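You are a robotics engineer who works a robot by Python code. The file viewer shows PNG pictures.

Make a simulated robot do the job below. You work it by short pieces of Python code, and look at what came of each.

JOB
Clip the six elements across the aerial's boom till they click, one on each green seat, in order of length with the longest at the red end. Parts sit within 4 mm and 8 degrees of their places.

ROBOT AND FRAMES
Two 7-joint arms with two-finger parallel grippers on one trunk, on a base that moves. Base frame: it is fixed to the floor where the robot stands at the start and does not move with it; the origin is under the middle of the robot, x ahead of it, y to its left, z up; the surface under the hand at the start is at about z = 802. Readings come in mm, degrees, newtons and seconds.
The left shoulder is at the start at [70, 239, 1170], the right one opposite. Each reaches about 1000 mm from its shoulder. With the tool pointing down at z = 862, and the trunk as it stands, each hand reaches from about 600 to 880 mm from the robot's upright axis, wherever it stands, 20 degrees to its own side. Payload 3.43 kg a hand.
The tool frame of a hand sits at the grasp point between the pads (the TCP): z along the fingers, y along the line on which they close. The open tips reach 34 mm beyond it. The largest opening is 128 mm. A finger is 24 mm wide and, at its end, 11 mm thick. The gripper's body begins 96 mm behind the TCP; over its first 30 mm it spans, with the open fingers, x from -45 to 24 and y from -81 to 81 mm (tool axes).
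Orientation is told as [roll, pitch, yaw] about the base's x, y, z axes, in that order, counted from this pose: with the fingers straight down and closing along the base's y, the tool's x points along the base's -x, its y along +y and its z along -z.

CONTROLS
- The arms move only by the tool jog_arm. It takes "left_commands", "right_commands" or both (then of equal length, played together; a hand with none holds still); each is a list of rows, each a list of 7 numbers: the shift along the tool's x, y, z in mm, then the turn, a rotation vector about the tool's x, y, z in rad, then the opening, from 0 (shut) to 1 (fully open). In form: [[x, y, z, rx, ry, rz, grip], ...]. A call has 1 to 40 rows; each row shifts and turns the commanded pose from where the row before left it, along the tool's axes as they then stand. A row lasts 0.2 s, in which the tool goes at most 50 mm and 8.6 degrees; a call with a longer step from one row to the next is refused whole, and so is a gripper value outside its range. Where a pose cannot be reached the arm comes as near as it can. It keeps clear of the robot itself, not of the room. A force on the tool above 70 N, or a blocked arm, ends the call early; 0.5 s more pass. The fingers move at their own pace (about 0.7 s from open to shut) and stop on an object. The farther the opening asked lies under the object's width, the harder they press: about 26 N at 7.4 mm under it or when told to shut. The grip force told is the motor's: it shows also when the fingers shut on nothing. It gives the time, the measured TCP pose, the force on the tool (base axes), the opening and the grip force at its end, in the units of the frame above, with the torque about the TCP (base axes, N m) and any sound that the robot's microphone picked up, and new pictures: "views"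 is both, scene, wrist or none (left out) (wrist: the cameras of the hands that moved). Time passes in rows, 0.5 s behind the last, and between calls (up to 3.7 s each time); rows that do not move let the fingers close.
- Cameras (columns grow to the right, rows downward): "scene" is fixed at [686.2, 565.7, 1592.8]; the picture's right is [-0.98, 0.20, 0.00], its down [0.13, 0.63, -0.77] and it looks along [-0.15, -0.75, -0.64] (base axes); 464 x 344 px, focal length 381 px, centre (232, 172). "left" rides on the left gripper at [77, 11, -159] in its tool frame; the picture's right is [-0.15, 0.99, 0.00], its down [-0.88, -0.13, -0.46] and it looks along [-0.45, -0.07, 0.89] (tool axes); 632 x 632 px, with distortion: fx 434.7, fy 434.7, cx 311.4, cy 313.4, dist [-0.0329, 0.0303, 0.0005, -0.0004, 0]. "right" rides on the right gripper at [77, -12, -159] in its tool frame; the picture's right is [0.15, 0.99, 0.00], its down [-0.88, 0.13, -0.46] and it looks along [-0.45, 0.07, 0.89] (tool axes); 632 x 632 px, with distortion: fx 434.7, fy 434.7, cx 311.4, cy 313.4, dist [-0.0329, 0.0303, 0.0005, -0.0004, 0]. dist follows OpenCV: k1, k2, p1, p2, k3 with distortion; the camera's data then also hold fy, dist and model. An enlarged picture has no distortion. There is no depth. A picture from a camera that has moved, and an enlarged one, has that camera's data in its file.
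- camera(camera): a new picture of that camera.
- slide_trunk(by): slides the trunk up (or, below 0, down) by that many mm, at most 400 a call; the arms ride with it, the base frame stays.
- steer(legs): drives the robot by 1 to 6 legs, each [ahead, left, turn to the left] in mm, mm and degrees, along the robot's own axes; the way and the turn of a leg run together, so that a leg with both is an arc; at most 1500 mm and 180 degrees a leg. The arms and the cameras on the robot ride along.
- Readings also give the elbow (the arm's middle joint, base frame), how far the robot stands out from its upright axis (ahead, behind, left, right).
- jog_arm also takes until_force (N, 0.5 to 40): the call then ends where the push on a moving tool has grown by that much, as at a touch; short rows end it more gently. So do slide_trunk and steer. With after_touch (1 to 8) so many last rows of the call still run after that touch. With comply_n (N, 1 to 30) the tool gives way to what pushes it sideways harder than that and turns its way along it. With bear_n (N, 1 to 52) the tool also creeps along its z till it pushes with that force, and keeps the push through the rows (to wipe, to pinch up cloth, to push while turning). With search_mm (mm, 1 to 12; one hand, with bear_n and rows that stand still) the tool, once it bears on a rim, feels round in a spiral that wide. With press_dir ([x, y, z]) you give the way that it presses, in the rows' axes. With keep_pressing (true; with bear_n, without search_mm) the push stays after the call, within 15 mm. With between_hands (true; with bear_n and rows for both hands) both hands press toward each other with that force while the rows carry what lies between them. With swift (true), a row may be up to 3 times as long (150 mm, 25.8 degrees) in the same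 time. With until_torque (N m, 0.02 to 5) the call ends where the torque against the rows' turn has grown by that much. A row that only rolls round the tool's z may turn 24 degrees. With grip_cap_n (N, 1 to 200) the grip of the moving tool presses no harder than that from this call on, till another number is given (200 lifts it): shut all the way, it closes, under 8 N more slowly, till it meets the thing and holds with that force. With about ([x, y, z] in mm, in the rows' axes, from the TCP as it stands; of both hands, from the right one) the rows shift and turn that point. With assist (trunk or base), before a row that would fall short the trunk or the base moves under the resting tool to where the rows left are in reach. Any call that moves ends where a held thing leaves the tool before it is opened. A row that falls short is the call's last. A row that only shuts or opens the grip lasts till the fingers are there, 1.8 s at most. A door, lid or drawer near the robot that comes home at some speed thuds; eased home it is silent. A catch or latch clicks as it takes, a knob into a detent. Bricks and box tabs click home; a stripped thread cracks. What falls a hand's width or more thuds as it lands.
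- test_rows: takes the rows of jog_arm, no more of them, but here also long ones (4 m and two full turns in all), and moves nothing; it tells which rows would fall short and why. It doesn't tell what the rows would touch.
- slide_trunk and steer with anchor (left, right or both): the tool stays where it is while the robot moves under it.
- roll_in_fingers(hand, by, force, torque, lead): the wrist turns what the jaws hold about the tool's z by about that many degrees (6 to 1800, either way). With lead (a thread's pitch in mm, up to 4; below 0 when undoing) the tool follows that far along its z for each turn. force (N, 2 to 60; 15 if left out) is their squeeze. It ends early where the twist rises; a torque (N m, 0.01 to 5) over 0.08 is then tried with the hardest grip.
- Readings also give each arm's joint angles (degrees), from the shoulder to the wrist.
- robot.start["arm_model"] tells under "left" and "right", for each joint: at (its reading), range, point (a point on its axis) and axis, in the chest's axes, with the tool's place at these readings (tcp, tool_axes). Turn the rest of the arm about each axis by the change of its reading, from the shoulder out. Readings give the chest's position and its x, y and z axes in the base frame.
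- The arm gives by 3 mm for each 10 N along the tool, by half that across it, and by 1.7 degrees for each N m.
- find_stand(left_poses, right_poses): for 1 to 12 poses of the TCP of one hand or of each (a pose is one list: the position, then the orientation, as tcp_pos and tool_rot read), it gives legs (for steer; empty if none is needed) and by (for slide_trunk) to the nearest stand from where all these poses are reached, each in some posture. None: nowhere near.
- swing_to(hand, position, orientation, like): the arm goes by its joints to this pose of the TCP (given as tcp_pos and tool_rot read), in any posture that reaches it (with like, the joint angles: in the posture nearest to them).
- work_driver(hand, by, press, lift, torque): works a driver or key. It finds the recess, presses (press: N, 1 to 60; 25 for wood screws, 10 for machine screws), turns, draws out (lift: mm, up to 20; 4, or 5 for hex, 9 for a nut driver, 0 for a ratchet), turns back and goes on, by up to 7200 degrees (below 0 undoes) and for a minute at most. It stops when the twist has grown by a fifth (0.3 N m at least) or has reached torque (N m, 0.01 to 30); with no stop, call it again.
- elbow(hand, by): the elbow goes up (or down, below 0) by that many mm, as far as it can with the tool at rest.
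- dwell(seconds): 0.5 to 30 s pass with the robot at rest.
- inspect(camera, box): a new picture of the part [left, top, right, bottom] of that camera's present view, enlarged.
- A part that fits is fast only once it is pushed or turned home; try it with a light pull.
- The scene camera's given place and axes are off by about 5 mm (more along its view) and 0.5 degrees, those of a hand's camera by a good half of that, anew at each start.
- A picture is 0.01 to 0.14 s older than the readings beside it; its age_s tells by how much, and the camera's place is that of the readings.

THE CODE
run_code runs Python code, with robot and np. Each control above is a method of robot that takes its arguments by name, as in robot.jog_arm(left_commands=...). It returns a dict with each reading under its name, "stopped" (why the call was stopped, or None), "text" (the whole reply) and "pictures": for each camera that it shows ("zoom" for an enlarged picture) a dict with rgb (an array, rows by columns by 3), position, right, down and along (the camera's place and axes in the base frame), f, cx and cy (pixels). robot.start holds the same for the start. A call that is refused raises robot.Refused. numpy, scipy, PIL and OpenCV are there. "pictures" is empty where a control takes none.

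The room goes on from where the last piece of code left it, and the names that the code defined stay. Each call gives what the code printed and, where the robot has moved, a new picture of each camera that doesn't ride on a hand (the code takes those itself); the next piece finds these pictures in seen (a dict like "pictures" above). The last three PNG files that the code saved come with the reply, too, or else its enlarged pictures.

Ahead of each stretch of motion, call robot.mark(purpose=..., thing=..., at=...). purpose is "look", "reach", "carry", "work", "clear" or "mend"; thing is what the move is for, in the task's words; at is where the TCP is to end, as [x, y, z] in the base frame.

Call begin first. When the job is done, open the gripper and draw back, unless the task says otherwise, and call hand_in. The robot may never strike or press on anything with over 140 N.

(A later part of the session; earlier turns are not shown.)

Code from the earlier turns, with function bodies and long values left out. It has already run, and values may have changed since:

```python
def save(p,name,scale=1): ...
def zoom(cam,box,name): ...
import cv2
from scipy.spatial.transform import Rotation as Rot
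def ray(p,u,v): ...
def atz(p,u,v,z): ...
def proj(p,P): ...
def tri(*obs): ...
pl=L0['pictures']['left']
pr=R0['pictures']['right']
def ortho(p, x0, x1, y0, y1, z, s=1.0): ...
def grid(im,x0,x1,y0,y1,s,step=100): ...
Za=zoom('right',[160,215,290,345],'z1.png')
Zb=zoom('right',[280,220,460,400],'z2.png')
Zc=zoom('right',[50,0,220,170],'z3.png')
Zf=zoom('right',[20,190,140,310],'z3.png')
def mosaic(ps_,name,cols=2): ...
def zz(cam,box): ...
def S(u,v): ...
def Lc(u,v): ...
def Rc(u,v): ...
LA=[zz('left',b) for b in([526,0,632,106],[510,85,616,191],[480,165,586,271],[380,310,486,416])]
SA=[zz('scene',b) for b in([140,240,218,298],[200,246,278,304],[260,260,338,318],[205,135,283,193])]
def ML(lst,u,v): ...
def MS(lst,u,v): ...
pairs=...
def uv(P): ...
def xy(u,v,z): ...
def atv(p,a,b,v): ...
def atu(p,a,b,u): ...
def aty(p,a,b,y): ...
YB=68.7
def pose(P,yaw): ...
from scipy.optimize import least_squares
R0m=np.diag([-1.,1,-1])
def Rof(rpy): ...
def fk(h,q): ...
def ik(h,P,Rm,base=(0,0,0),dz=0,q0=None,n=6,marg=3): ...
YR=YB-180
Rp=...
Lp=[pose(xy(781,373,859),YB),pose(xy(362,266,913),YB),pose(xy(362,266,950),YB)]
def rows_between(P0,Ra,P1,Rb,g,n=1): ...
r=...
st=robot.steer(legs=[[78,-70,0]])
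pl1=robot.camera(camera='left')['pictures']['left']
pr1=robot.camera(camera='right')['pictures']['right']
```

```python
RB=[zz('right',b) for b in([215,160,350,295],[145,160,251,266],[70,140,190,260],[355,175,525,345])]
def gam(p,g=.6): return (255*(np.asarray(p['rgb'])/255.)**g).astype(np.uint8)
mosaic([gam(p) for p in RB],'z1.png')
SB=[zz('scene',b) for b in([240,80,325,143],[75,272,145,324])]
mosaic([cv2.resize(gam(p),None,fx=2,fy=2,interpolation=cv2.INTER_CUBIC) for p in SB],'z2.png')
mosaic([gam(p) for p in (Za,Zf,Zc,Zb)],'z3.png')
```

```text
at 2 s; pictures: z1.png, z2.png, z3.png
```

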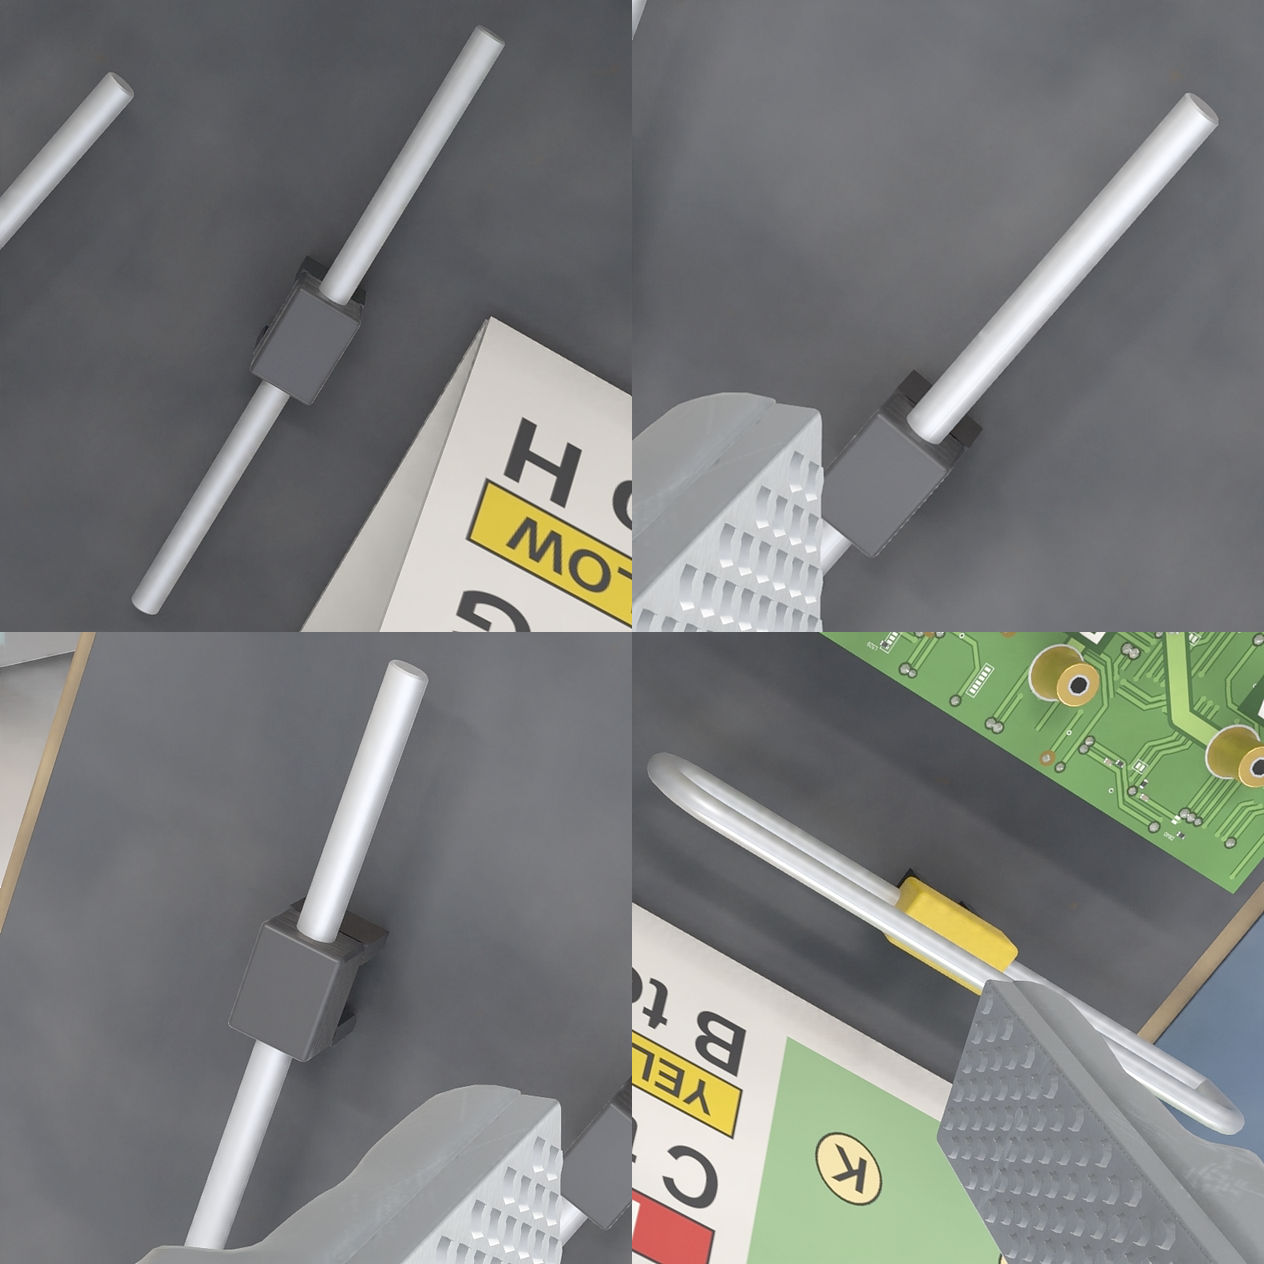

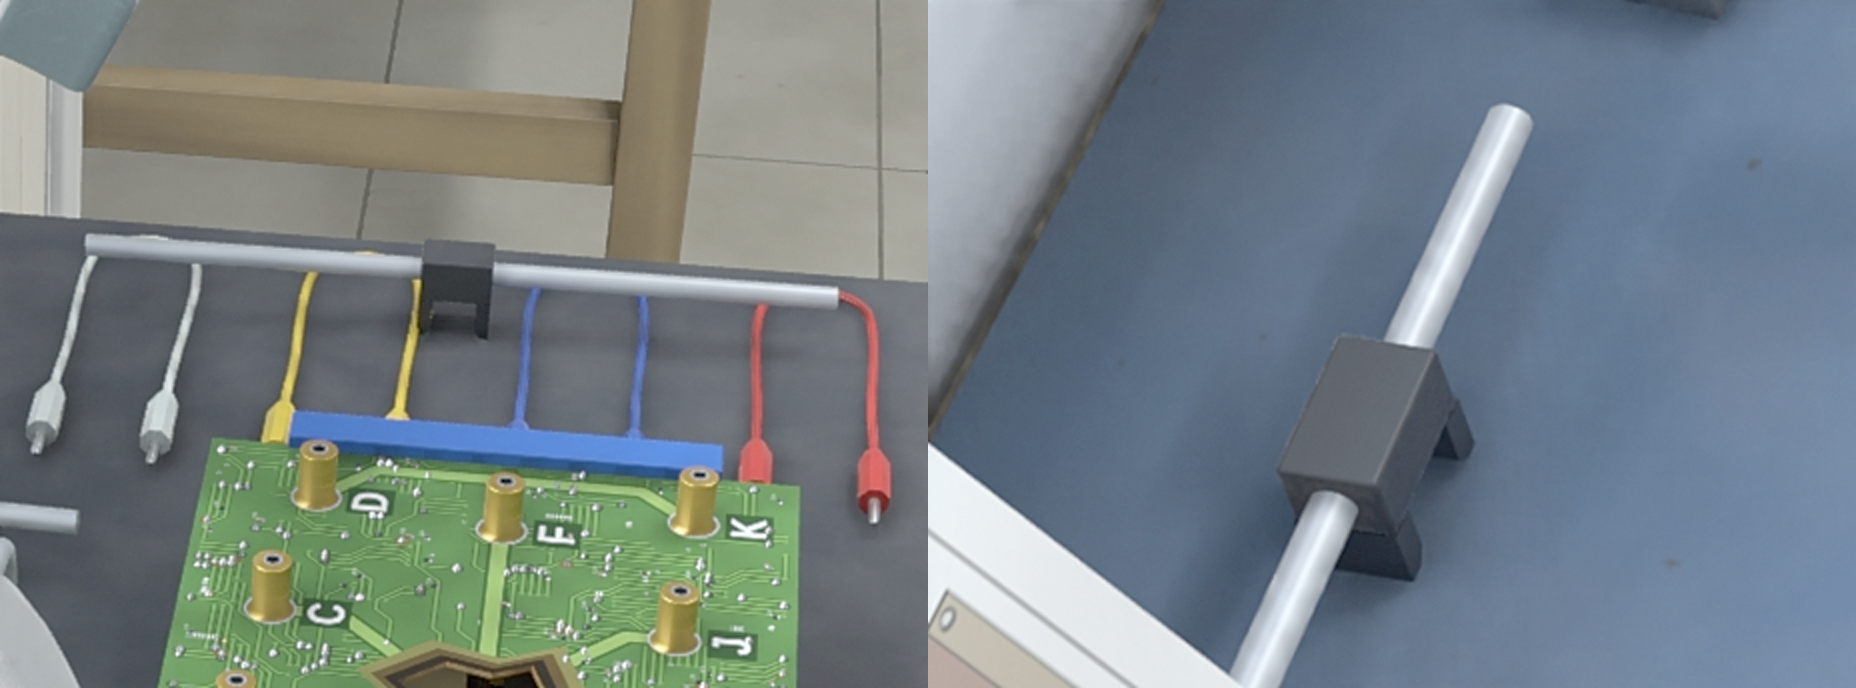

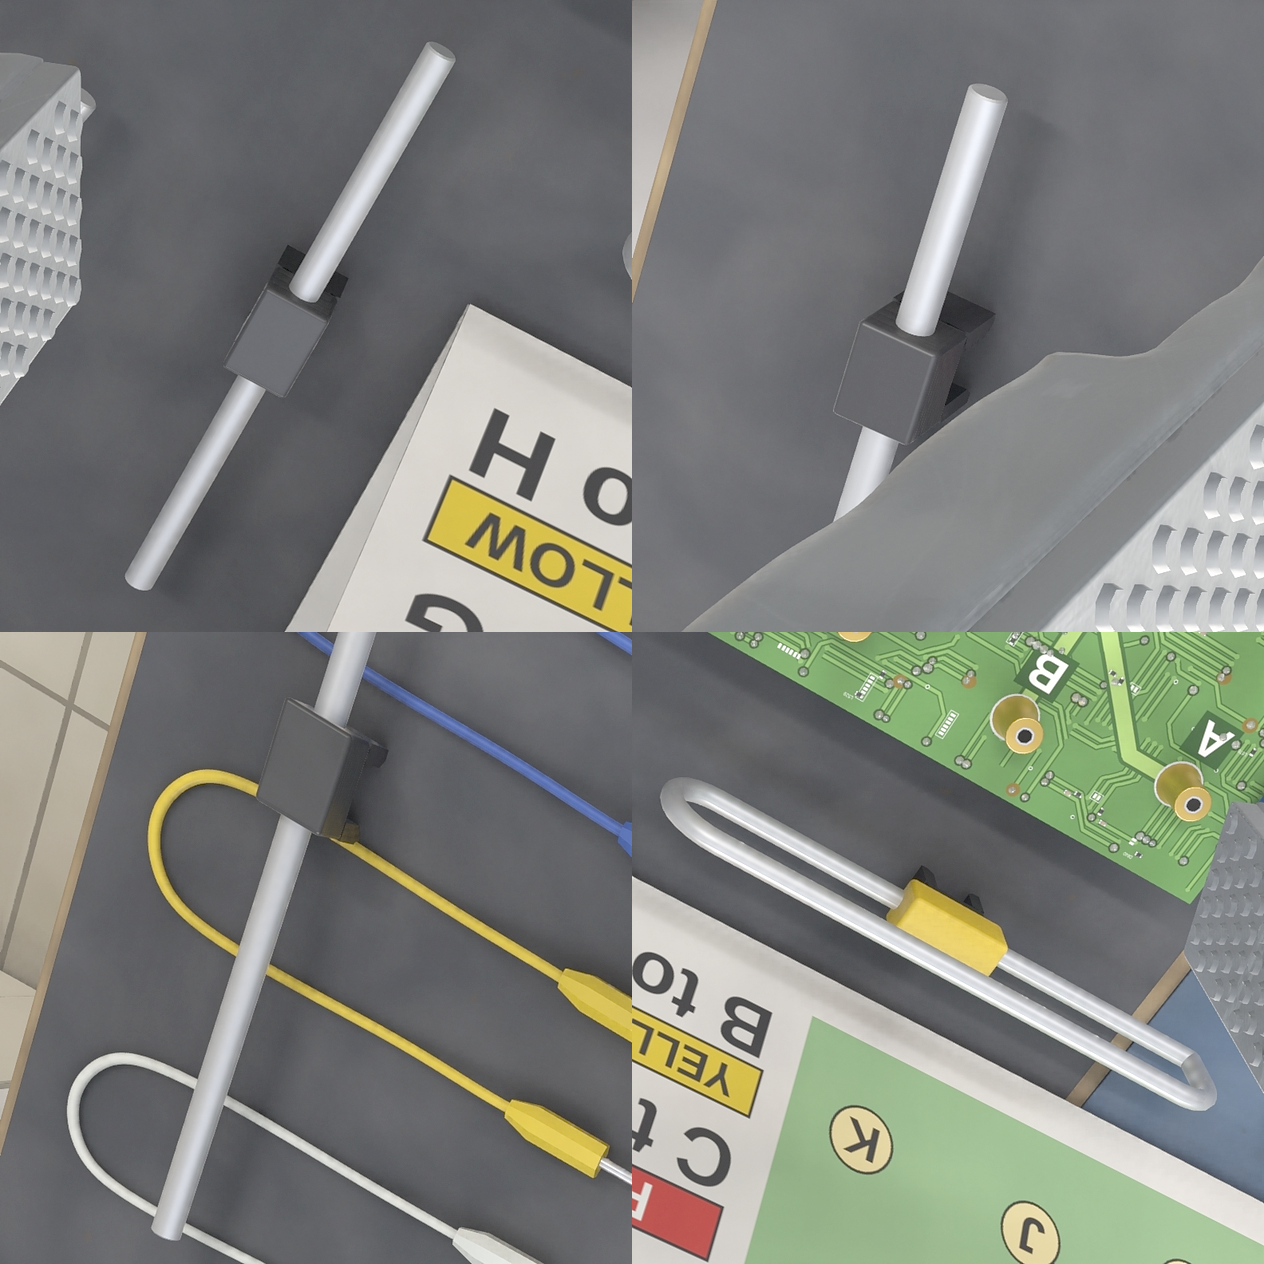

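```python
RA=[Za,Zf,Zc,Zb]
def T2(a,b): return tri(ML(RA,*a),ML(RB,*b))
for n,a,b in[('e3 end n',(440,52),(490,35)),('e3 end f',(139,581),(145,607)),('e3 c1',(266,288),(298,288)),('e3 c2',(330,319),(362,321)),('e3 c3',(284,398),(310,406)),('e3 c4',(223,366),(249,370)),('e3 foot',(287,245),(307,256)),
 ('e4 end',(988,93),(409,670)),('e4 c1',(862,321),(263,922)),('e4 c2',(936,354),(342,961)),('e4 c3',(907,445),(304,1063)),('e4 c4',(832,412),(227,1024)),('e4 foot',(995,315),(388,932)),
 ('sign',(469,305),(490,317)),('B',(1024,736),(1078,685))]:
    print(n,*T2(a,b))
print(tri(MS(SB,87,242),ML(RA,166,1234)),tri(MS(SB,78,521),ML(RB,490,35)))
for q in[(424,240),(422,261),(493,263),(491,303),(488,338),(478,336),(428,331),(420,331),(455,268)]: print(q,atv(*MS(SB,*q),-548))
print(atv(*MS(SB,838,298),-558),atv(*MS(SB,87,242),-556))
```

```text
e3 end n [ 400.2 -564.   827.8] [0.2, 0.2]
e3 end f [ 559.3 -632.9  826.3] [0.4, 0.4]
e3 c1 [ 465.4 -601.7  832.3] [0.2, 0.2]
e3 c2 [ 470.9 -585.1  833.7] [0.3, 0.3]
e3 c3 [ 494.3 -595.3  834.5] [0.3, 0.3]
e3 c4 [ 487.4 -611.3  834.3] [0.1, 0.1]
e3 foot [ 463.9 -601.3  806.1] [0.4, 0.4]
e4 end [ 405.9 -750.8  827.4] [0.2, 0.2]
e4 c1 [ 460.8 -780.4  834.1] [0.1, 0.1]
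e4 c2 [ 466.4 -764.1  834.6] [0.4, 0.4]
e4 c3 [ 490.5 -773.3  834. ] [0.3, 0.3]
e4 c4 [ 483.6 -788.6  835.9] [0.2, 0.2]
e4 foot [ 466.2 -763.5  806.8] [0.2, 0.2]
sign [ 471.5 -552.4  811.3] [0.2, 0.2]
B [ 390.7 -405.3  873.4] [0.3, 0.3]
(array([ 355. , -737. ,  836.6]), [2.7, 2.7]) (array([ 400.4, -564.4,  833.6]), [0.9, 0.9])
(424, 240) [ 481.1 -548.   854.7]
(422, 261) [ 481.2 -548.   846.2]
(493, 263) [ 456.  -548.   847.9]
(491, 303) [ 455.3 -548.   831.7]
(488, 338) [ 455.1 -548.   817.3]
(478, 336) [ 458.8 -548.   817.8]
(428, 331) [ 476.8 -548.   818. ]
(420, 331) [ 479.7 -548.   817.7]
(455, 268) [ 469.3 -548.   844.6]
[ 333.9 -558.   840.3] [ 603.  -556.   837.5]
at 2 s; pictures: none, as the robot has not moved
```

```python
from scipy.spatial.transform import Slerp
def cur(h): return np.array(st[h+'_tcp_pos'],float),Rof(st[h+'_tool_rot'])
GR={'left':1.,'right':1.}
def plan(P0,Ra,wps,g0,g1=None,step=42,rstep=7.5,blend=40,gspan=(0,.7),rspan=None):
    """wps: list of (P,R); corners rounded, eased at both ends"""
    Ps=[np.asarray(P0,float)]+[np.asarray(w[0],float) for w in wps];Rs=Rot.from_matrix([Ra]+[w[1] for w in wps])
    d=[max(np.linalg.norm(Ps[i+1]-Ps[i]),np.degrees((Rs[i].inv()*Rs[i+1]).magnitude())*step/rstep,1e-3) for i in range(len(wps))]
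    s=np.r_[0,np.cumsum(d)];Lt=s[-1];sl=Slerp(s,Rs);Ps=np.array(Ps)
    def lin(t): return np.array([np.interp(t,s,Ps[:,k]) for k in range(3)])
    def pos(t):
        for i in range(1,len(s)-1):
            b=min(blend,d[i-1]*.5,d[i]*.5)
            if abs(t-s[i])<b:
                a=(t-s[i]+b)/(2*b);return (1-a)**2*lin(s[i]-b)+2*a*(1-a)*Ps[i]+a*a*lin(s[i]+b)
        return lin(t)
    n=1
    while True:
        w=np.array([min(1,(i+1)/3,(n-i)/3) for i in range(n)])
        if w.sum()*step>=Lt:break
        n+=1
    ts=np.minimum(np.cumsum(w)/w.sum()*Lt,Lt);rows=[];P,R=Ps[0],Ra
    if g1 is None:g1=g0
    for t in ts:
        Pn,Rn=pos(t),sl(t).as_matrix();g=g0+(g1-g0)*np.clip((t/Lt-gspan[0])/max(gspan[1]-gspan[0],1e-6),0,1)
        rows.append([*map(float,R.T@(Pn-P)),*map(float,Rot.from_matrix(R.T@Rn).as_rotvec()),float(g)]);P,R=Pn,Rn
    return rows
def show(h):
    print({k:v for k,v in st.items() if k.startswith(h) or k in('stopped','clock','chest position') or 'sound' in k or 'hear' in k},'uv',uv(st[h+'_tcp_pos']))
    for l in st['text'].split('\n'):
        if not l.startswith(('left_','right_','clock','trunk','robot x','stands','chest')):print('  >>',l)
def go(h,wps,g=None,kw={},**k):
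    global st
    rows=plan(*cur(h),wps,GR[h],g,**k)
    t=robot.test_rows(**{h+'_commands':rows})['text']
    if 'every row is in reach' not in t: print('NOT MOVED:',t);raise RuntimeError(t)
    st=robot.jog_arm(**{h+'_commands':rows},**kw);GR[h]=rows[-1][6];show(h)
def Y(yaw): return Rof([0,0,yaw])
def cam(c): return robot.camera(camera=c)['pictures'][c]
c=[atz(*MS(SB,*q),840) for q in[(1338,335),(1436,349),(1377,486),(1277,471)]];print(np.mean(c,0),uv(np.mean(c,0)))
robot.mark(purpose='reach',thing='shortest element',at=list(map(float,xy(725,345,950))))
go('left',[(xy(725,345,950),Y(YB))],g=.32)
pl2=cam('left');save(pl2,'l.png',1.5)
save(zz('scene',[0,120,260,344]),'s.png',2.5)
```

```text
[862.2  62.6 840. ] [779.3 374.2 840. ]
{'stopped': None, 'clock': 5.1, 'left_tcp_pos': [802.1, 55.3, 950.1], 'left_tool_rot': [0.1, -0.1, 68.6], 'left_force': [-0.2, -0.4, -0.4], 'left_wrist_torque': [0.02, -0.01, -0.01], 'left_opening': 41.1, 'left_finger_force': 0.1, 'left_joint angles': [89.7, 21.3, -86.0, 71.6, 88.4, -93.5, 118.9], 'left_elbow': [558.6, 290.8, 1169.5], "left joints allow a turn about the tool's z of": [290.0, -50.0], 'chest position': [81.3, -72.6, 1168.0]} uv [726.  345.4 950.1]
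  >> left joints allow a turn about the tool's z of: [290.0, -50.0]
at 5 s; pictures: scene, l.png, s.png
```

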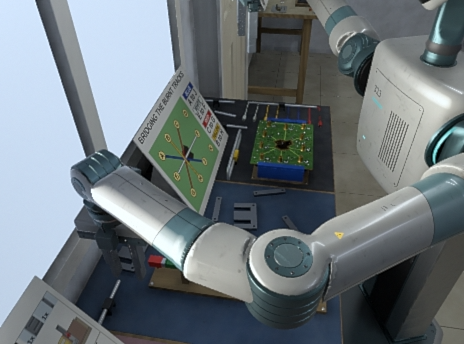

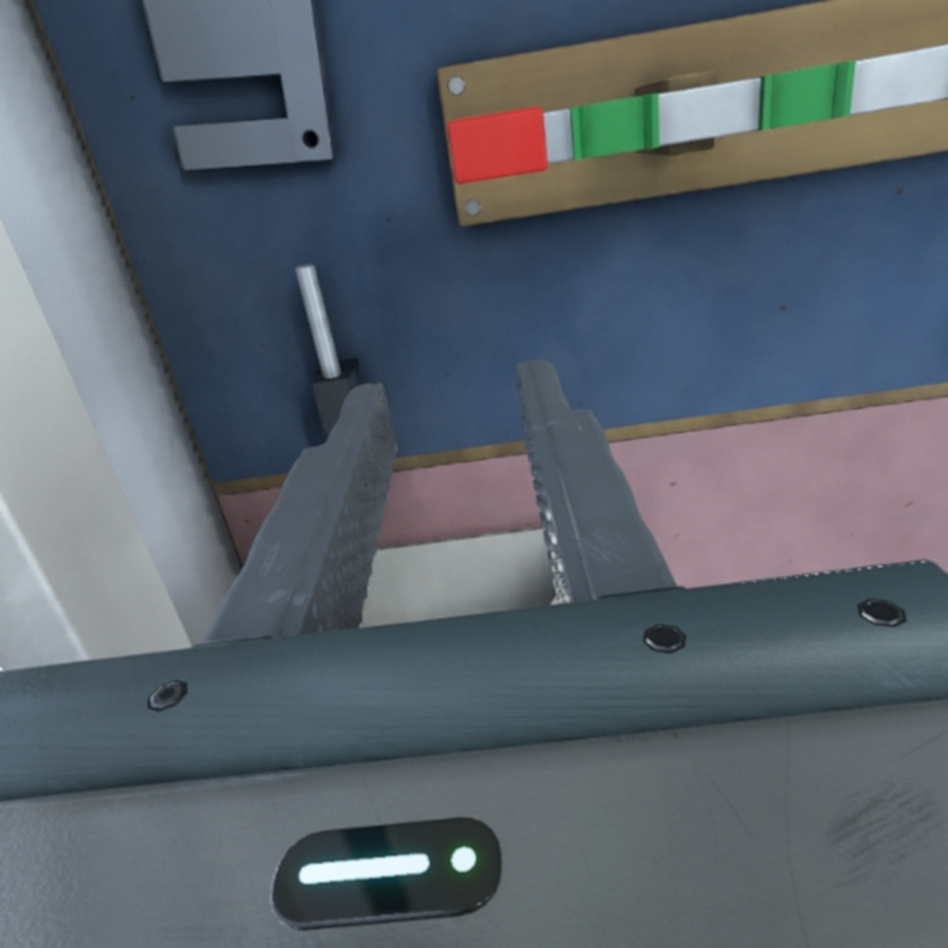

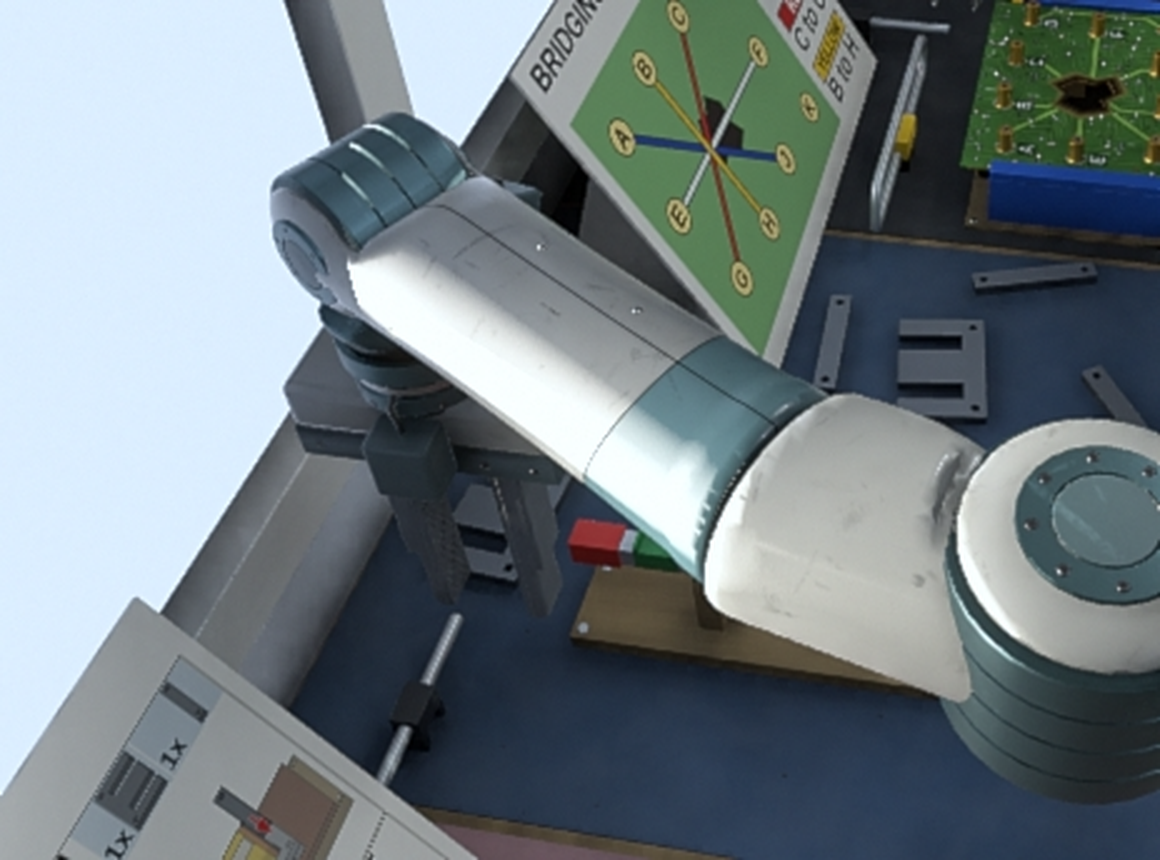

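```python
def P15(p,u,v): return (p,u/1.5,v/1.5)
def uzline(a,b):
    (o1,d1),(o2,d2)=ray(*a),ray(*b);o1,d1,o2,d2=[uv(x)[[0,2]] for x in(o1,d1,o2,d2)]
    t=np.linalg.solve(np.c_[d1,-d2],o2-o1);return o1+t[0]*d1
print('table/wall',uzline(P15(pl2,150,330),S(400,1030)))
print('frame low',uzline(P15(pl2,100,440),S(350,1005)),'frame top',uzline(P15(pl2,45,585),S(316,960)))
print('pink foot',uv(atz(*P15(pl2,375,548),803)),uv(atz(*P15(pl2,540,530),803)))
LB=[zz('left',b) for b in([150,165,280,295],[285,40,445,150],[490,15,596,121],[225,210,385,330])]
mosaic([gam(p,.7) for p in LB],'z1.png')
SC=[zz('scene',b) for b in([60,205,160,285],[215,110,275,185])]
mosaic([cv2.resize(gam(p),None,fx=2,fy=2,interpolation=cv2.INTER_CUBIC) for p in SC],'z2.png')
```

```text
table/wall [1013.8  542.1]
frame low [797.5 988.1] frame top [836.2 975.5]
pink foot [795.8 462.3 803. ] [703.  463.9 803. ]
at 5 s; pictures: z1.png, z2.png
```

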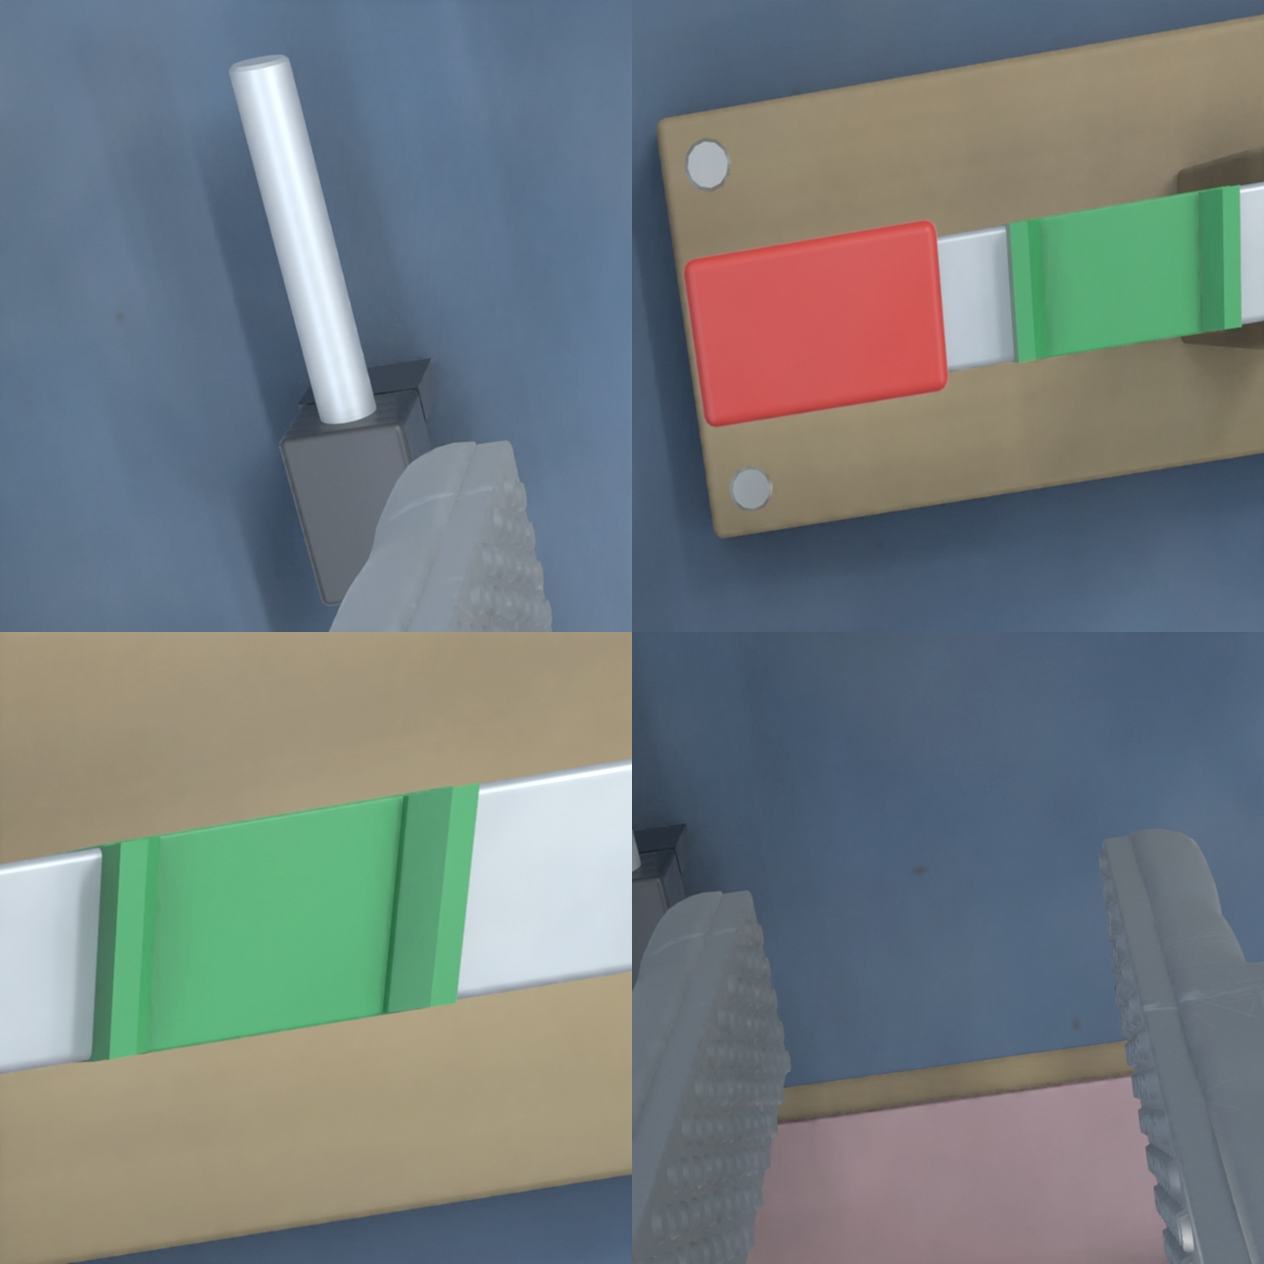

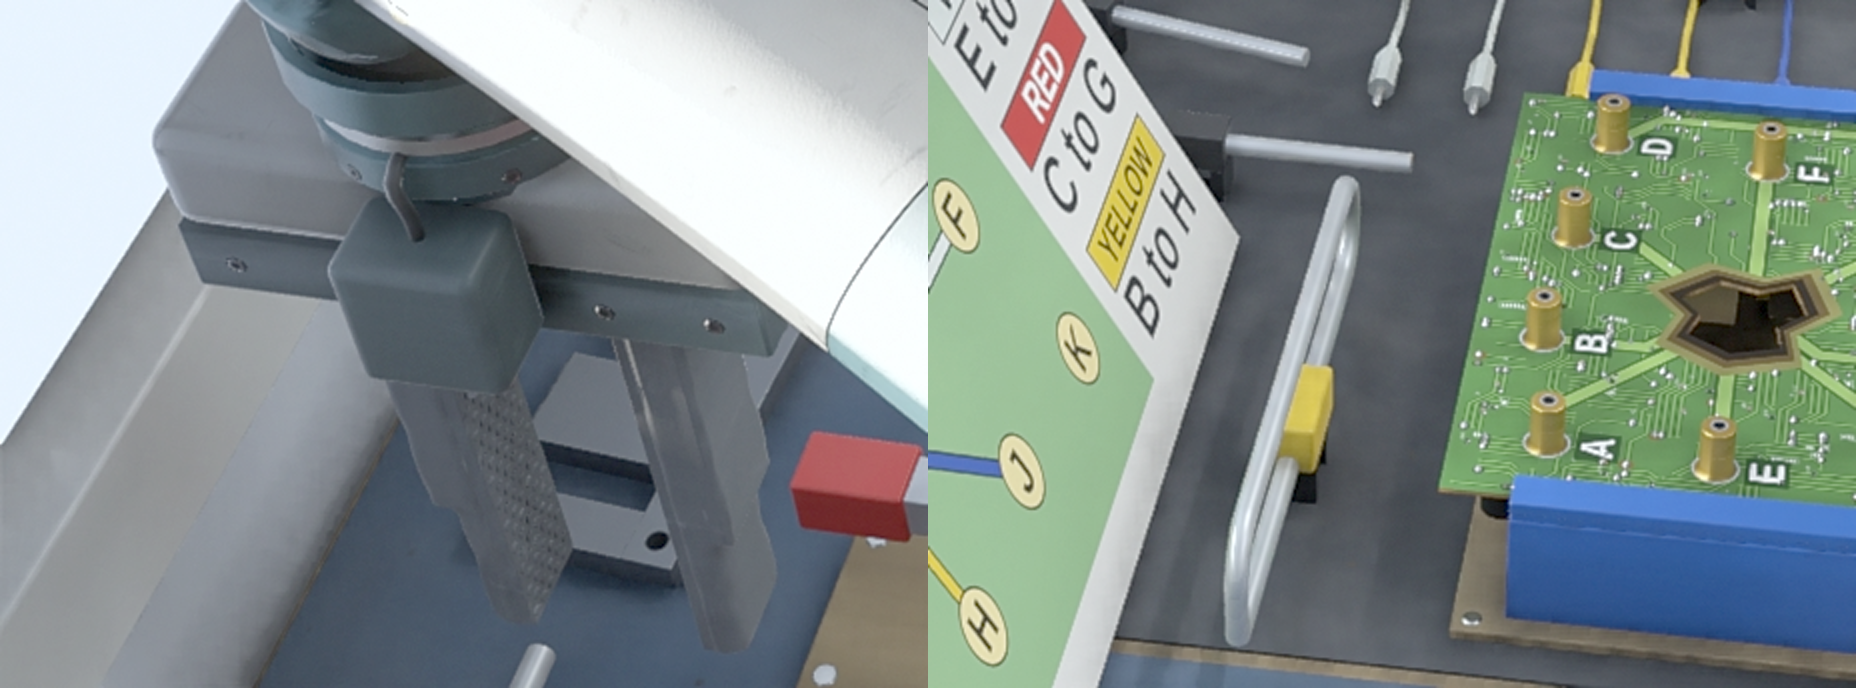

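```python
print('door floor line',uv(atz(*P15(pr1,0,45),0)),uv(atz(*P15(pr1,155,120),0)))
print('table back',uv(atz(*P15(pl2,150,330),802)),uv(atz(*P15(pr1,70,407),802)))
print('hand body',atv(*MS(SC,155,140),385),atv(*MS(SC,180,220),375),atv(*MS(SC,200,283),370),atv(*MS(SC,770,355),370))
for n,a,b in[('end',(260,64),(1511,116)),('c far-',(279,441),(1338,335)),('c near-',(404,425),(1436,349)),('c far+',(324,607),(1277,471)),('foot',(431,359),(1474,441))]:
    X,r=tri(ML(LB,*a),MS(SB,*b));print(n,uv(X),r)
for n,a,b in[('6f-',(1010,225),(315,207)),('6f+',(1019,362),(294,269)),('6n-',(1240,186),(452,226)),('6n+',(1241,326),(433,289)),('5f-',(121,843),(616,249)),('5f+',(109,1058),(601,311)),('5n-',(479,784),(756,267)),('5n+',(456,1002),(742,332)),('screw',(708,164),(214,327)),('screw2',(751,488),(142,515))]:
    X,r=tri(ML(LB,*a),MS(SA,*b));print(n,uv(X),r)
for n,a,b in[('5f-',(121,843),(1120,923)),('5f+',(109,1058),(1213,942)),('screw',(708,164),(749,1125))]:
    X,r=tri(ML(LB,*a),ML(LA,*b));print('LL',n,uv(X),r)
```

```text
door floor line [  794.1 -1183.9     0. ] [ 771.  -922.6    0. ]
table back [877.  325.1 802. ] [ 868.6 -616.5  802. ]
hand body [ 774.3  385.  1112.3] [ 784.5  375.  1075.6] [ 789.9  370.  1048.8] [ 661.1  370.  1052.3]
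end [788.6 304.4 820. ] [2.5, 2.5]
c far- [797.5 354.2 826.3] [2.6, 2.6]
c near- [779.6 354.3 826.8] [2.4, 2.4]
c far+ [797.  380.  826.5] [2.9, 2.9]
foot [779.6 353.7 797.1] [2.9, 2.9]
6f- [679.3 260.9 875.2] [2.4, 2.4]
6f+ [679.  275.9 875.3] [2.7, 2.7]
6n- [651.7 260.6 874.7] [2.6, 2.6]
6n+ [651.4 275.6 874.6] [2.8, 2.8]
5f- [618.7 260.4 874.4] [2.5, 2.5]
5f+ [618.2 275.2 874.4] [3.0, 3.0]
5n- [591.  260.1 874.3] [2.8, 2.8]
5n+ [590.5 275.1 873.9] [3.1, 3.1]
screw [714.2 245.1 807.5] [2.6, 2.6]
screw2 [713.9 291.6 808.4] [2.8, 2.8]
LL 5f- [619.7 262.  871.9] [0.0, 0.0]
LL 5f+ [619.7 277.3 872. ] [0.1, 0.1]
LL screw [716.2 246.5 804.6] [0.3, 0.3]
at 5 s; pictures: none, as the robot has not moved
```

```python
OBS=[]  # name, camera, picture, u, v
def ob(n,c,o): OBS.append((n,c)+tuple(o))
for k,(a,b) in pairs.items(): ob(k,'left',ML(LA,*a));ob(k,'scene',MS(SA,*b))
for n,a,b in[('6f-',(1010,225),(315,207)),('6f+',(1019,362),(294,269)),('6n-',(1240,186),(452,226)),('6n+',(1241,326),(433,289)),('5f-',(121,843),None),('5f+',(109,1058),None),('5n-',(479,784),(756,267)),('5n+',(456,1002),(742,332)),('screw',(708,164),(214,325)),('screw2',(751,488),(142,514))]:
    ob(n,'left',ML(LB,*a))
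    if b: ob(n,'scene',MS(SA,*b))
ob('screw','left',ML(LA,749,1125));ob('screw','left',P15(pl1,695,490))
for n,a,b in[('e1end',(260,64),(1511,116)),('e1f-',(279,441),(1338,335)),('e1n-',(404,425),(1436,349)),('e1f+',(324,607),(1277,471)),('e1foot',(431,359),(1474,441))]:
    ob(n,'left',ML(LB,*a));ob(n,'scene',MS(SB,*b))
for n,s_,l0,l1,r0,r1 in[('Eh1',(1016,905),(434,247),(540,78),(867,499),None),('Eh2',(1013,821),(297,237),(389,65),(793,471),(903,403)),('I1',(860,874),(385,413),(474,280),None,(876,523)),('I2',(875,794),(263,395),(341,257),None,(809,489)),('J1',None,(165,48),None,(789,355),(910,276)),('J2',None,(204,212),(287,34),(748,444),(858,373)),('J3',None,(382,70),None,(895,404),None),('G',(773,770),(294,529),(378,400),None,None),('J',(819,645),(61,485),(124,346),(591,588),None),('H',(802,712),None,(259,365),(656,612),None),('K',(843,592),None,None,(518,547),(621,479)),('F',(790,533),None,None,None,(626,564)),('E',(707,705),None,(374,518),None,None),('E2a',(584,972),None,(575,534),None,None),('E2b',(530,1071),None,(674,562),None,None)]:
    if s_: ob(n,'scene',S(*s_))
    for c,p,q in(('left',pl,l0),('left',pl1,l1),('right',pr,r0),('right',pr1,r1)):
        if q: ob(n,c,P15(p,*q))
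ob('E2b','left',P15(pl2,310,139))
for n,a,b in[('e3n',(440,52),(490,35)),('e3f',(139,581),(145,607)),('e3c1',(266,288),(298,288)),('e3c2',(330,319),(362,321)),('e3c3',(284,398),(310,406)),('e3c4',(223,366),(249,370)),('e3foot',(287,245),(307,256)),
 ('e4n',(988,93),(409,670)),('e4c1',(862,321),(263,922)),('e4c2',(936,354),(342,961)),('e4c3',(907,445),(304,1063)),('e4c4',(832,412),(227,1024)),('e4foot',(995,315),(388,932)),('sign',(469,305),(490,317)),('B',(1024,736),(1078,685))]:
    ob(n,'right',ML(RA,*a));ob(n,'right',ML(RB,*b))
ob('e3n','scene',MS(SC,1412,162));ob('sign','scene',MS(SC,1240,238));ob('B','scene',MS(SC,1545,296));ob('A','scene',MS(SC,1549,401));ob('A','right',ML(RA,1193,805))
ob('e6n','scene',MS(SC,1306,57));ob('e6n','right',ML(RB,1203,107));ob('e5f','scene',MS(SB,87,242));ob('e5f','right',ML(RA,166,1234))
def intool(p,P,R):
    q=dict(p);q['position']=R.T@(p['position']-P)
    for k in('right','down','along'):q[k]=R.T@p[k]
    return q
TC={h:intool(p,np.array(robot.start[h+'_tcp_pos']),Rof(robot.start[h+'_tool_rot'])) for h,p in(('left',pl),('right',pr))}
def tp(h,p):
    q=dict(p)
    for k in('position','right','down','along'):q[k]=TC[h][k]
    return q
print(TC['left']['position'],intool(pl2,*cur('left'))['position'],TC['right']['position'])
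FO=[('left',tp('left',LB[3]),750-632,891-632,-1,41.1),('left',tp('left',LB[3]),1102-632,840-632,1,41.1),('left',tp('left',pl),250/1.5,403/1.5,-1,128),('left',tp('left',pl),656/1.5,344/1.5,1,128),('right',tp('right',pr),265/1.5,344/1.5,-1,128),('right',tp('right',pr),675/1.5,404/1.5,1,128)]
CE={c:np.zeros(6) for c in('left','right','scene')}
def fix(p,c,e=None,ex=None):
    e=CE[c] if e is None else e
    if ex is not None:e=e+ex
    M=np.array([p['right'],p['down'],p['along']]).T;M2=M@Rot.from_rotvec(np.radians(e[3:])).as_matrix()
    q=dict(p);q['position']=p['position']+M@e[:3];q['right'],q['down'],q['along']=M2.T;return q
ZK={'e1foot':802,'e3foot':802,'e4foot':802}
def BA():
    global PT,PE
    names=sorted({o[0] for o in OBS if sum(x[0]==o[0] for x in OBS)>1});ix={n:i for i,n in enumerate(names)}
    key=lambda o:(o[1],)+tuple(np.round(o[2]['position']))
    poses=sorted({key(o) for o in OBS if o[1]!='scene'});G={}
    for o in OBS:
        if o[0] in ix: G.setdefault(id(o[2]),[]).append(o)
    X0=np.array([tri(*[o[2:] for o in OBS if o[0]==n])[0] for n in names]);cs=['left','right','scene'];np_=len(poses)
    def f(x,rep=False):
        E=dict(zip(cs,x[:18].reshape(3,6)));fx,fy=x[18:20];Pe=x[20:20+6*np_].reshape(-1,6);X=X0+x[20+6*np_:].reshape(-1,3);r=[]
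        for g in G.values():
            o=g[0];p=fix(o[2],o[1],E[o[1]],None if o[1]=='scene' else Pe[poses.index(key(o))])
            d=(proj(p,X[[ix[k[0]] for k in g]])-np.array([k[3:] for k in g]))/(1.3 if p['f']>800 else .7);r.append(d.ravel())
            if rep:
                for k,dd in zip(g,d):
                    if np.abs(dd).max()>2.2:print('  big',k[0],k[1],dd)
        for h,p,u,v,s,op in FO: r.append((proj(fix(p,h,E[h]),[fx,s*(op/2+fy),34])[0]-[u,v])/(p['f']/435*1.))
        for c in cs: r.append(E[c]/([4,4,7,.4,.4,.4] if c=='scene' else[2,2,3,.25,.25,.25]))
        r.append((Pe/[.4,.4,.4,.06,.06,.06]).ravel());r.append([(X[ix[n],2]-z)/2. for n,z in ZK.items()])
        return np.concatenate(r)
    x0=np.zeros(20+6*np_+X0.size);x0[18]=8
    s=least_squares(f,x0,loss='soft_l1',f_scale=2,max_nfev=30);f(s.x,True)
    for i,c in enumerate(cs):CE[c]=s.x[6*i:6*i+6];print(c,np.round(CE[c],2).tolist())
    PE=dict(zip(poses,s.x[20:20+6*np_].reshape(-1,6)))
    print('finger',s.x[18:20],'cost',2*s.cost,'dof',len(s.fun)-len(x0))
    PT=dict(zip(names,X0+s.x[20+6*np_:].reshape(-1,3)))
BA()
for k,v in PE.items():print(k,np.round(v,2).tolist())
for n,X in PT.items():
    if n[0] in'123456e':print(n,uv(X))
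```

```text
[  75.7   11.  -157.1] [  78.9   10.9 -159. ] [  78.7  -10.8 -158.5]
left [4.25, 2.05, -1.42, -0.1, 0.08, 0.01]
right [-1.97, 2.9, 2.63, -0.08, 0.09, -0.05]
scene [1.64, 1.28, 9.99, -0.23, -0.27, 0.51]
finger [9.8 0.1] cost 56.57673978389765 dof 122
('left', np.float64(437.0), np.float64(-89.0), np.float64(1207.0)) [-0.04, 0.03, -0.1, 0.0, 0.01, 0.0]
('left', np.float64(514.0), np.float64(-158.0), np.float64(1207.0)) [-0.35, 0.11, -0.1, -0.01, -0.07, -0.01]
('left', np.float64(763.0), np.float64(-14.0), np.float64(1109.0)) [0.04, 0.15, 0.26, -0.02, 0.02, -0.01]
('right', np.float64(253.0), np.float64(-515.0), np.float64(1324.0)) [0.24, -0.04, 0.06, 0.0, 0.02, 0.03]
('right', np.float64(329.0), np.float64(-586.0), np.float64(1325.0)) [-0.09, -0.03, 0.01, 0.01, -0.0, -0.01]
1f+ [379.1 278.7 878.9]
1f- [379.  263.5 879.1]
1n- [352.2 263.5 879.2]
2f+ [438.7 278.8 879.2]
2f- [438.8 263.7 879.2]
2n+ [411.7 278.8 879.1]
2n- [411.9 263.4 878.9]
3f+ [498.4 279.1 879.3]
3f- [498.3 264.1 879.1]
3n+ [471.3 278.8 879.4]
3n- [471.2 263.8 879.1]
5f+ [617.6 279.5 879.7]
5f- [617.7 264.6 879.6]
5n+ [590.5 279.4 879.5]
5n- [590.9 264.6 880. ]
6f+ [677.3 279.7 880. ]
6f- [677.4 264.9 880.1]
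6n+ [650.2 279.6 879.7]
6n- [650.3 264.8 879.9]
e1end [786.2 307.5 824.2]
e1f+ [794.6 382.4 831.5]
e1f- [794.9 356.9 830.9]
e1foot [777.3 356.5 802.3]
e1n- [777.  357.  831.5]
e3c1 [ 658.9 -387.9  828.9]
e3c2 [ 657.9 -370.3  830.4]
e3c3 [ 683.5 -371.2  831.2]
e3c4 [ 683.  -388.7  830.9]
e3f [ 758.3 -382.3  822.8]
e3foot [ 657.5 -388.   802.2]
e3n [ 583.9 -376.8  824.4]
e4c1 [ 721.  -556.8  829.8]
e4c2 [ 720.  -539.4  830.7]
e4c3 [ 746.  -539.1  830. ]
e4c4 [ 745.3 -556.   831.7]
e4foot [ 719.9 -539.   802.2]
e4n [ 658.5 -549.3  823.4]
e5f [ 605.8 -557.   825. ]
e6n [ 637.5 -447.4  824.1]
at 5 s; pictures: none, as the robot has not moved
```

```python
CO={'left':np.array([77,11,-159.]),'right':np.array([77,-12,-159.])}
def Mc(p): return np.array([p['right'],p['down'],p['along']]).T
print(np.round(Mc(TC['left']).T,4).tolist());print(np.round(Mc(intool(pl2,*cur('left'))).T,4).tolist());print(np.round(Mc(TC['right']).T,4).tolist())
def camtcp(h,p):
    R=Rot.from_matrix(Mc(p)@Mc(TC[h]).T).as_matrix();return p['position']-R@CO[h],R
def rpy(R): return np.round(Rot.from_matrix(R@R0m).as_euler('xyz',degrees=True),2).tolist()
for h,p in(('left',pl),('left',pl1),('left',pl2),('left',LB[0]),('right',pr),('right',pr1),('right',cam('right'))):
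    P,R=camtcp(h,p);print(h,P,rpy(R))
print(xy(725,345,950),st['right_tcp_pos'],st['right_tool_rot'])
def fktcp(h,s):
    p,R,_=fk(h,s[h+'_joint angles']);A=np.array(s['chest axes']).T;return np.array(s['chest position'])+A@p
print(fktcp('left',robot.start),fktcp('left',st),fktcp('right',robot.start),fktcp('right',st))
```

```text
[[-0.1452, 0.9894, 0.0021], [-0.8808, -0.1284, -0.4557], [-0.4505, -0.068, 0.8902]]
[[-0.1457, 0.9894, 0.0004], [-0.8815, -0.1298, -0.4541], [-0.4491, -0.0665, 0.891]]
[[0.1453, 0.9894, -0.0009], [-0.8796, 0.1287, -0.4578], [-0.4528, 0.0673, 0.8891]]
left [ 513.7  -99.4 1047.6] [0.2, 0.0, -0.0]
left [ 590.5 -168.7 1048.2] [0.27, 0.09, 0.01]
left [801.1  53.4 950. ] [0.21, -0.01, 68.57]
left [801.1  53.4 950. ] [0.21, -0.01, 68.57]
right [ 329.2 -502.9 1164.9] [-0.0, 0.2, 0.1]
right [ 405.6 -573.  1165.4] [0.13, 0.2, 0.11]
right [ 405.8 -573.1 1165.4] [0.14, 0.2, 0.11]
[801.   55.3 950. ] [406.8, -576.3, 1166.2] [0.1, 0.2, 0.1]
[ 509.5  -97.  1052. ] [799.2  57.5 952.5] [ 326.  -501.2 1168.5] [ 403.7 -572.3 1167.1]
at 5 s; pictures: none, as the robot has not moved
```

```python
def orth(M): u,_,v=np.linalg.svd(M);return u@v
for h,s in(('left',1),('right',-1)):
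    M=orth(np.array([[-.1453*s,.9894,0],[-.8805,-.129*s,-.456],[-.451,-.0665*s,.890]]))
    TC[h]=dict(position=np.array([77,11.5*s,-159.]),right=M[0],down=M[1],along=M[2]);CO[h]=TC[h]['position']
FO=[(h,tp(h,p),u,v,s,op) for h,p,u,v,s,op in FO]
import inspect as _i
PSIG=np.array([.9,.9,.9,.08,.08,.08])
def BA():
    global PT,PE,FX
    names=sorted({o[0] for o in OBS if sum(x[0]==o[0] for x in OBS)>1});ix={n:i for i,n in enumerate(names)}
    key=lambda o:(o[1],)+tuple(int(a) for a in np.round(o[2]['position']))
    poses=sorted({key(o) for o in OBS if o[1]!='scene'});G={}
    for o in OBS:
        if o[0] in ix: G.setdefault(id(o[2]),[]).append(o)
    X0=np.array([tri(*[o[2:] for o in OBS if o[0]==n])[0] for n in names]);cs=['left','right','scene'];np_=len(poses)
    def f(x,rep=False):
        E=dict(zip(cs,x[:18].reshape(3,6)));fx,fy=x[18:20];Pe=x[20:20+6*np_].reshape(-1,6);X=X0+x[20+6*np_:].reshape(-1,3);r=[]
        for g in G.values():
            o=g[0];p=fix(o[2],o[1],E[o[1]],None if o[1]=='scene' else Pe[poses.index(key(o))])
            d=(proj(p,X[[ix[k[0]] for k in g]])-np.array([k[3:] for k in g]))/(1.3 if p['f']>800 else .7);r.append(d.ravel())
            if rep:
                for k,dd in zip(g,d):
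                    if np.abs(dd).max()>2.2:print('  big',k[0],k[1],dd)
        for h,p,u,v,s,op in FO: r.append((proj(fix(p,h,E[h]),[fx,s*(op/2+fy),34])[0]-[u,v])/(p['f']/435*1.))
        for c in cs: r.append(E[c]/([4,4,7,.4,.4,.4] if c=='scene' else[2,2,3,.25,.25,.25]))
        r.append((Pe/PSIG).ravel());r.append([(X[ix[n],2]-z)/2. for n,z in ZK.items()])
        return np.concatenate(r)
    x0=np.zeros(20+6*np_+X0.size);x0[18]=8
    s=least_squares(f,x0,loss='soft_l1',f_scale=2,max_nfev=30);f(s.x,True)
    for i,c in enumerate(cs):CE[c]=s.x[6*i:6*i+6];print(c,np.round(CE[c],2).tolist())
    PE=dict(zip(poses,s.x[20:20+6*np_].reshape(-1,6)));FX=s.x[18]
    print('finger',s.x[18:20],'cost',2*s.cost,'dof',len(s.fun)-len(x0))
    PT=dict(zip(names,X0+s.x[20+6*np_:].reshape(-1,3)))
BA()
for k,v in PE.items():print(k,np.round(v,2).tolist())
for n in('1n-','1f+','6n-','6f+','e1end','e1f+','e1f-','e1n-','e1foot'):print(n,uv(PT[n]))
P,R=camtcp('left',pl2)
c=(PT['e1f+']+PT['e1n-'])/2;print('e1',c,uv(c),'tool',R.T@(c-P))
p=fix(LB[0],'left');a,b=atz(p,260,64,824),atz(p,347,411,824);print(np.degrees(np.arctan2(*(b-a)[[1,0]])),np.linalg.norm(b-a))
```

```text
left [3.31, 1.95, -1.56, -0.04, 0.16, 0.09]
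right [-0.11, 1.01, 0.84, -0.13, -0.11, -0.01]
scene [0.01, 1.27, 7.66, -0.23, -0.14, 0.51]
finger [10.7  0.5] cost 45.60088626765879 dof 122
('left', 437, -89, 1207) [-0.07, 0.01, -0.55, 0.01, 0.01, 0.0]
('left', 514, -158, 1207) [-0.68, 0.15, -0.36, -0.0, -0.06, 0.0]
('left', 763, -14, 1109) [0.22, 0.41, 0.63, -0.02, 0.03, -0.01]
('right', 253, -515, 1324) [0.41, -0.03, 0.48, -0.01, -0.0, 0.04]
('right', 329, -586, 1325) [-0.4, 0.08, 0.0, -0.0, -0.01, -0.01]
1n- [351.3 263.8 878.7]
1f+ [378.4 279.  878.4]
6n- [650.4 264.8 879.2]
6f+ [677.5 279.7 879.4]
e1end [786.6 307.5 823.4]
e1f+ [795.  382.5 830.7]
e1f- [795.4 357.  830.1]
e1n- [777.4 357.  830.7]
e1foot [777.6 356.5 801.5]
e1 [867.   55.9 830.7] [786.2 369.8 830.7] tool [-26.5 -59.8 119.2]
68.45483750218602 48.5331419173563
at 5 s; pictures: none, as the robot has not moved
```

```python
W1=zz('right',[60,290,220,420]);W2=zz('scene',[140,0,240,74]);save(W1,'z1.png');save(W2,'z2.png',2)
```

```text
at 5 s; pictures: z1.png, z2.png
```

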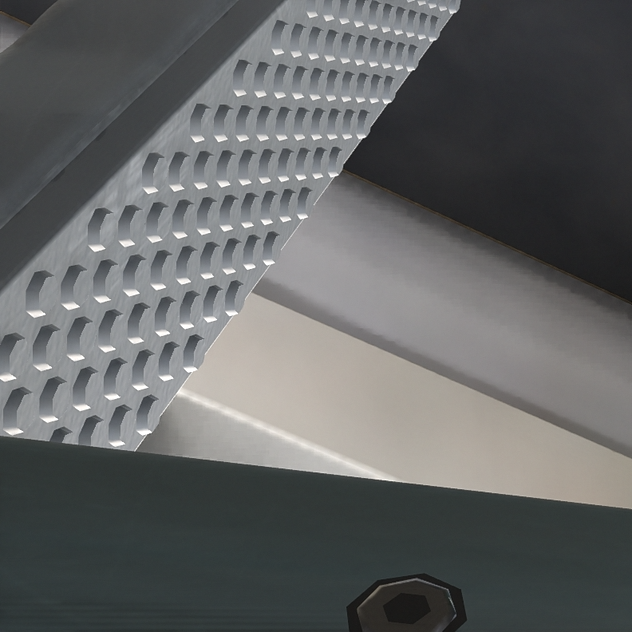

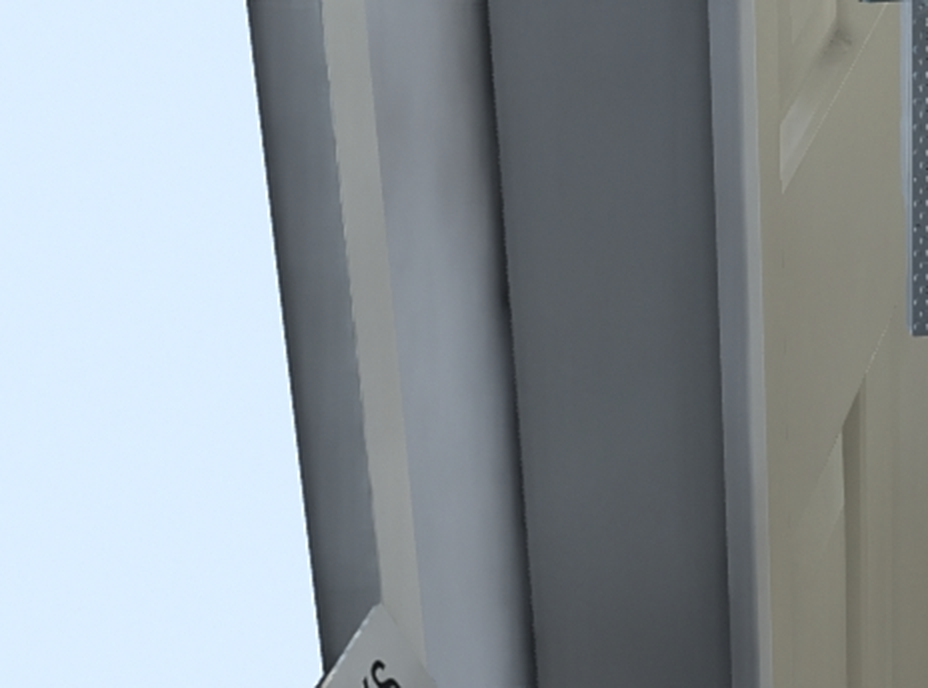

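```python
W3=zz('left',[0,300,150,450]);W4=zz('scene',[75,180,135,225]);save(W3,'z1.png');save(W4,'z2.png',2)
for u_ in(840,870,900):
    print(u_,'right top',atu(fix(W1,'right'),290,436,u_),'low',atu(fix(W1,'right'),255,294,u_),'left top',atu(fix(pl2,'left'),30,390,u_),'low',atu(fix(pl2,'left'),100/1.5,440/1.5,u_),'post',atu(fix(W2,'scene'),425/2,330,u_),atu(fix(W2,'scene'),380/2,300,u_))
```

```text
840 right top [ 840.  -446.8  969.8] low [ 840.  -474.5  923.3] left top [840.  357.6 969.3] low [840.  335.9 922. ] post [ 840.  -527.4  954.6] [ 840.  -476.7 1003. ]
870 right top [ 870.  -449.   936.3] low [ 870.  -479.4  885.5] left top [870.  378.7 936. ] low [870.  351.9 877.6] post [ 870.  -623.   908.1] [ 870.  -568.6  960. ]
900 right top [ 900.  -451.2  902.9] low [ 900.  -484.2  847.6] left top [900.  399.8 902.6] low [900.  367.9 833.1] post [ 900.  -718.6  861.6] [ 900.  -660.5  917.1]
at 5 s; pictures: z1.png, z2.png
```

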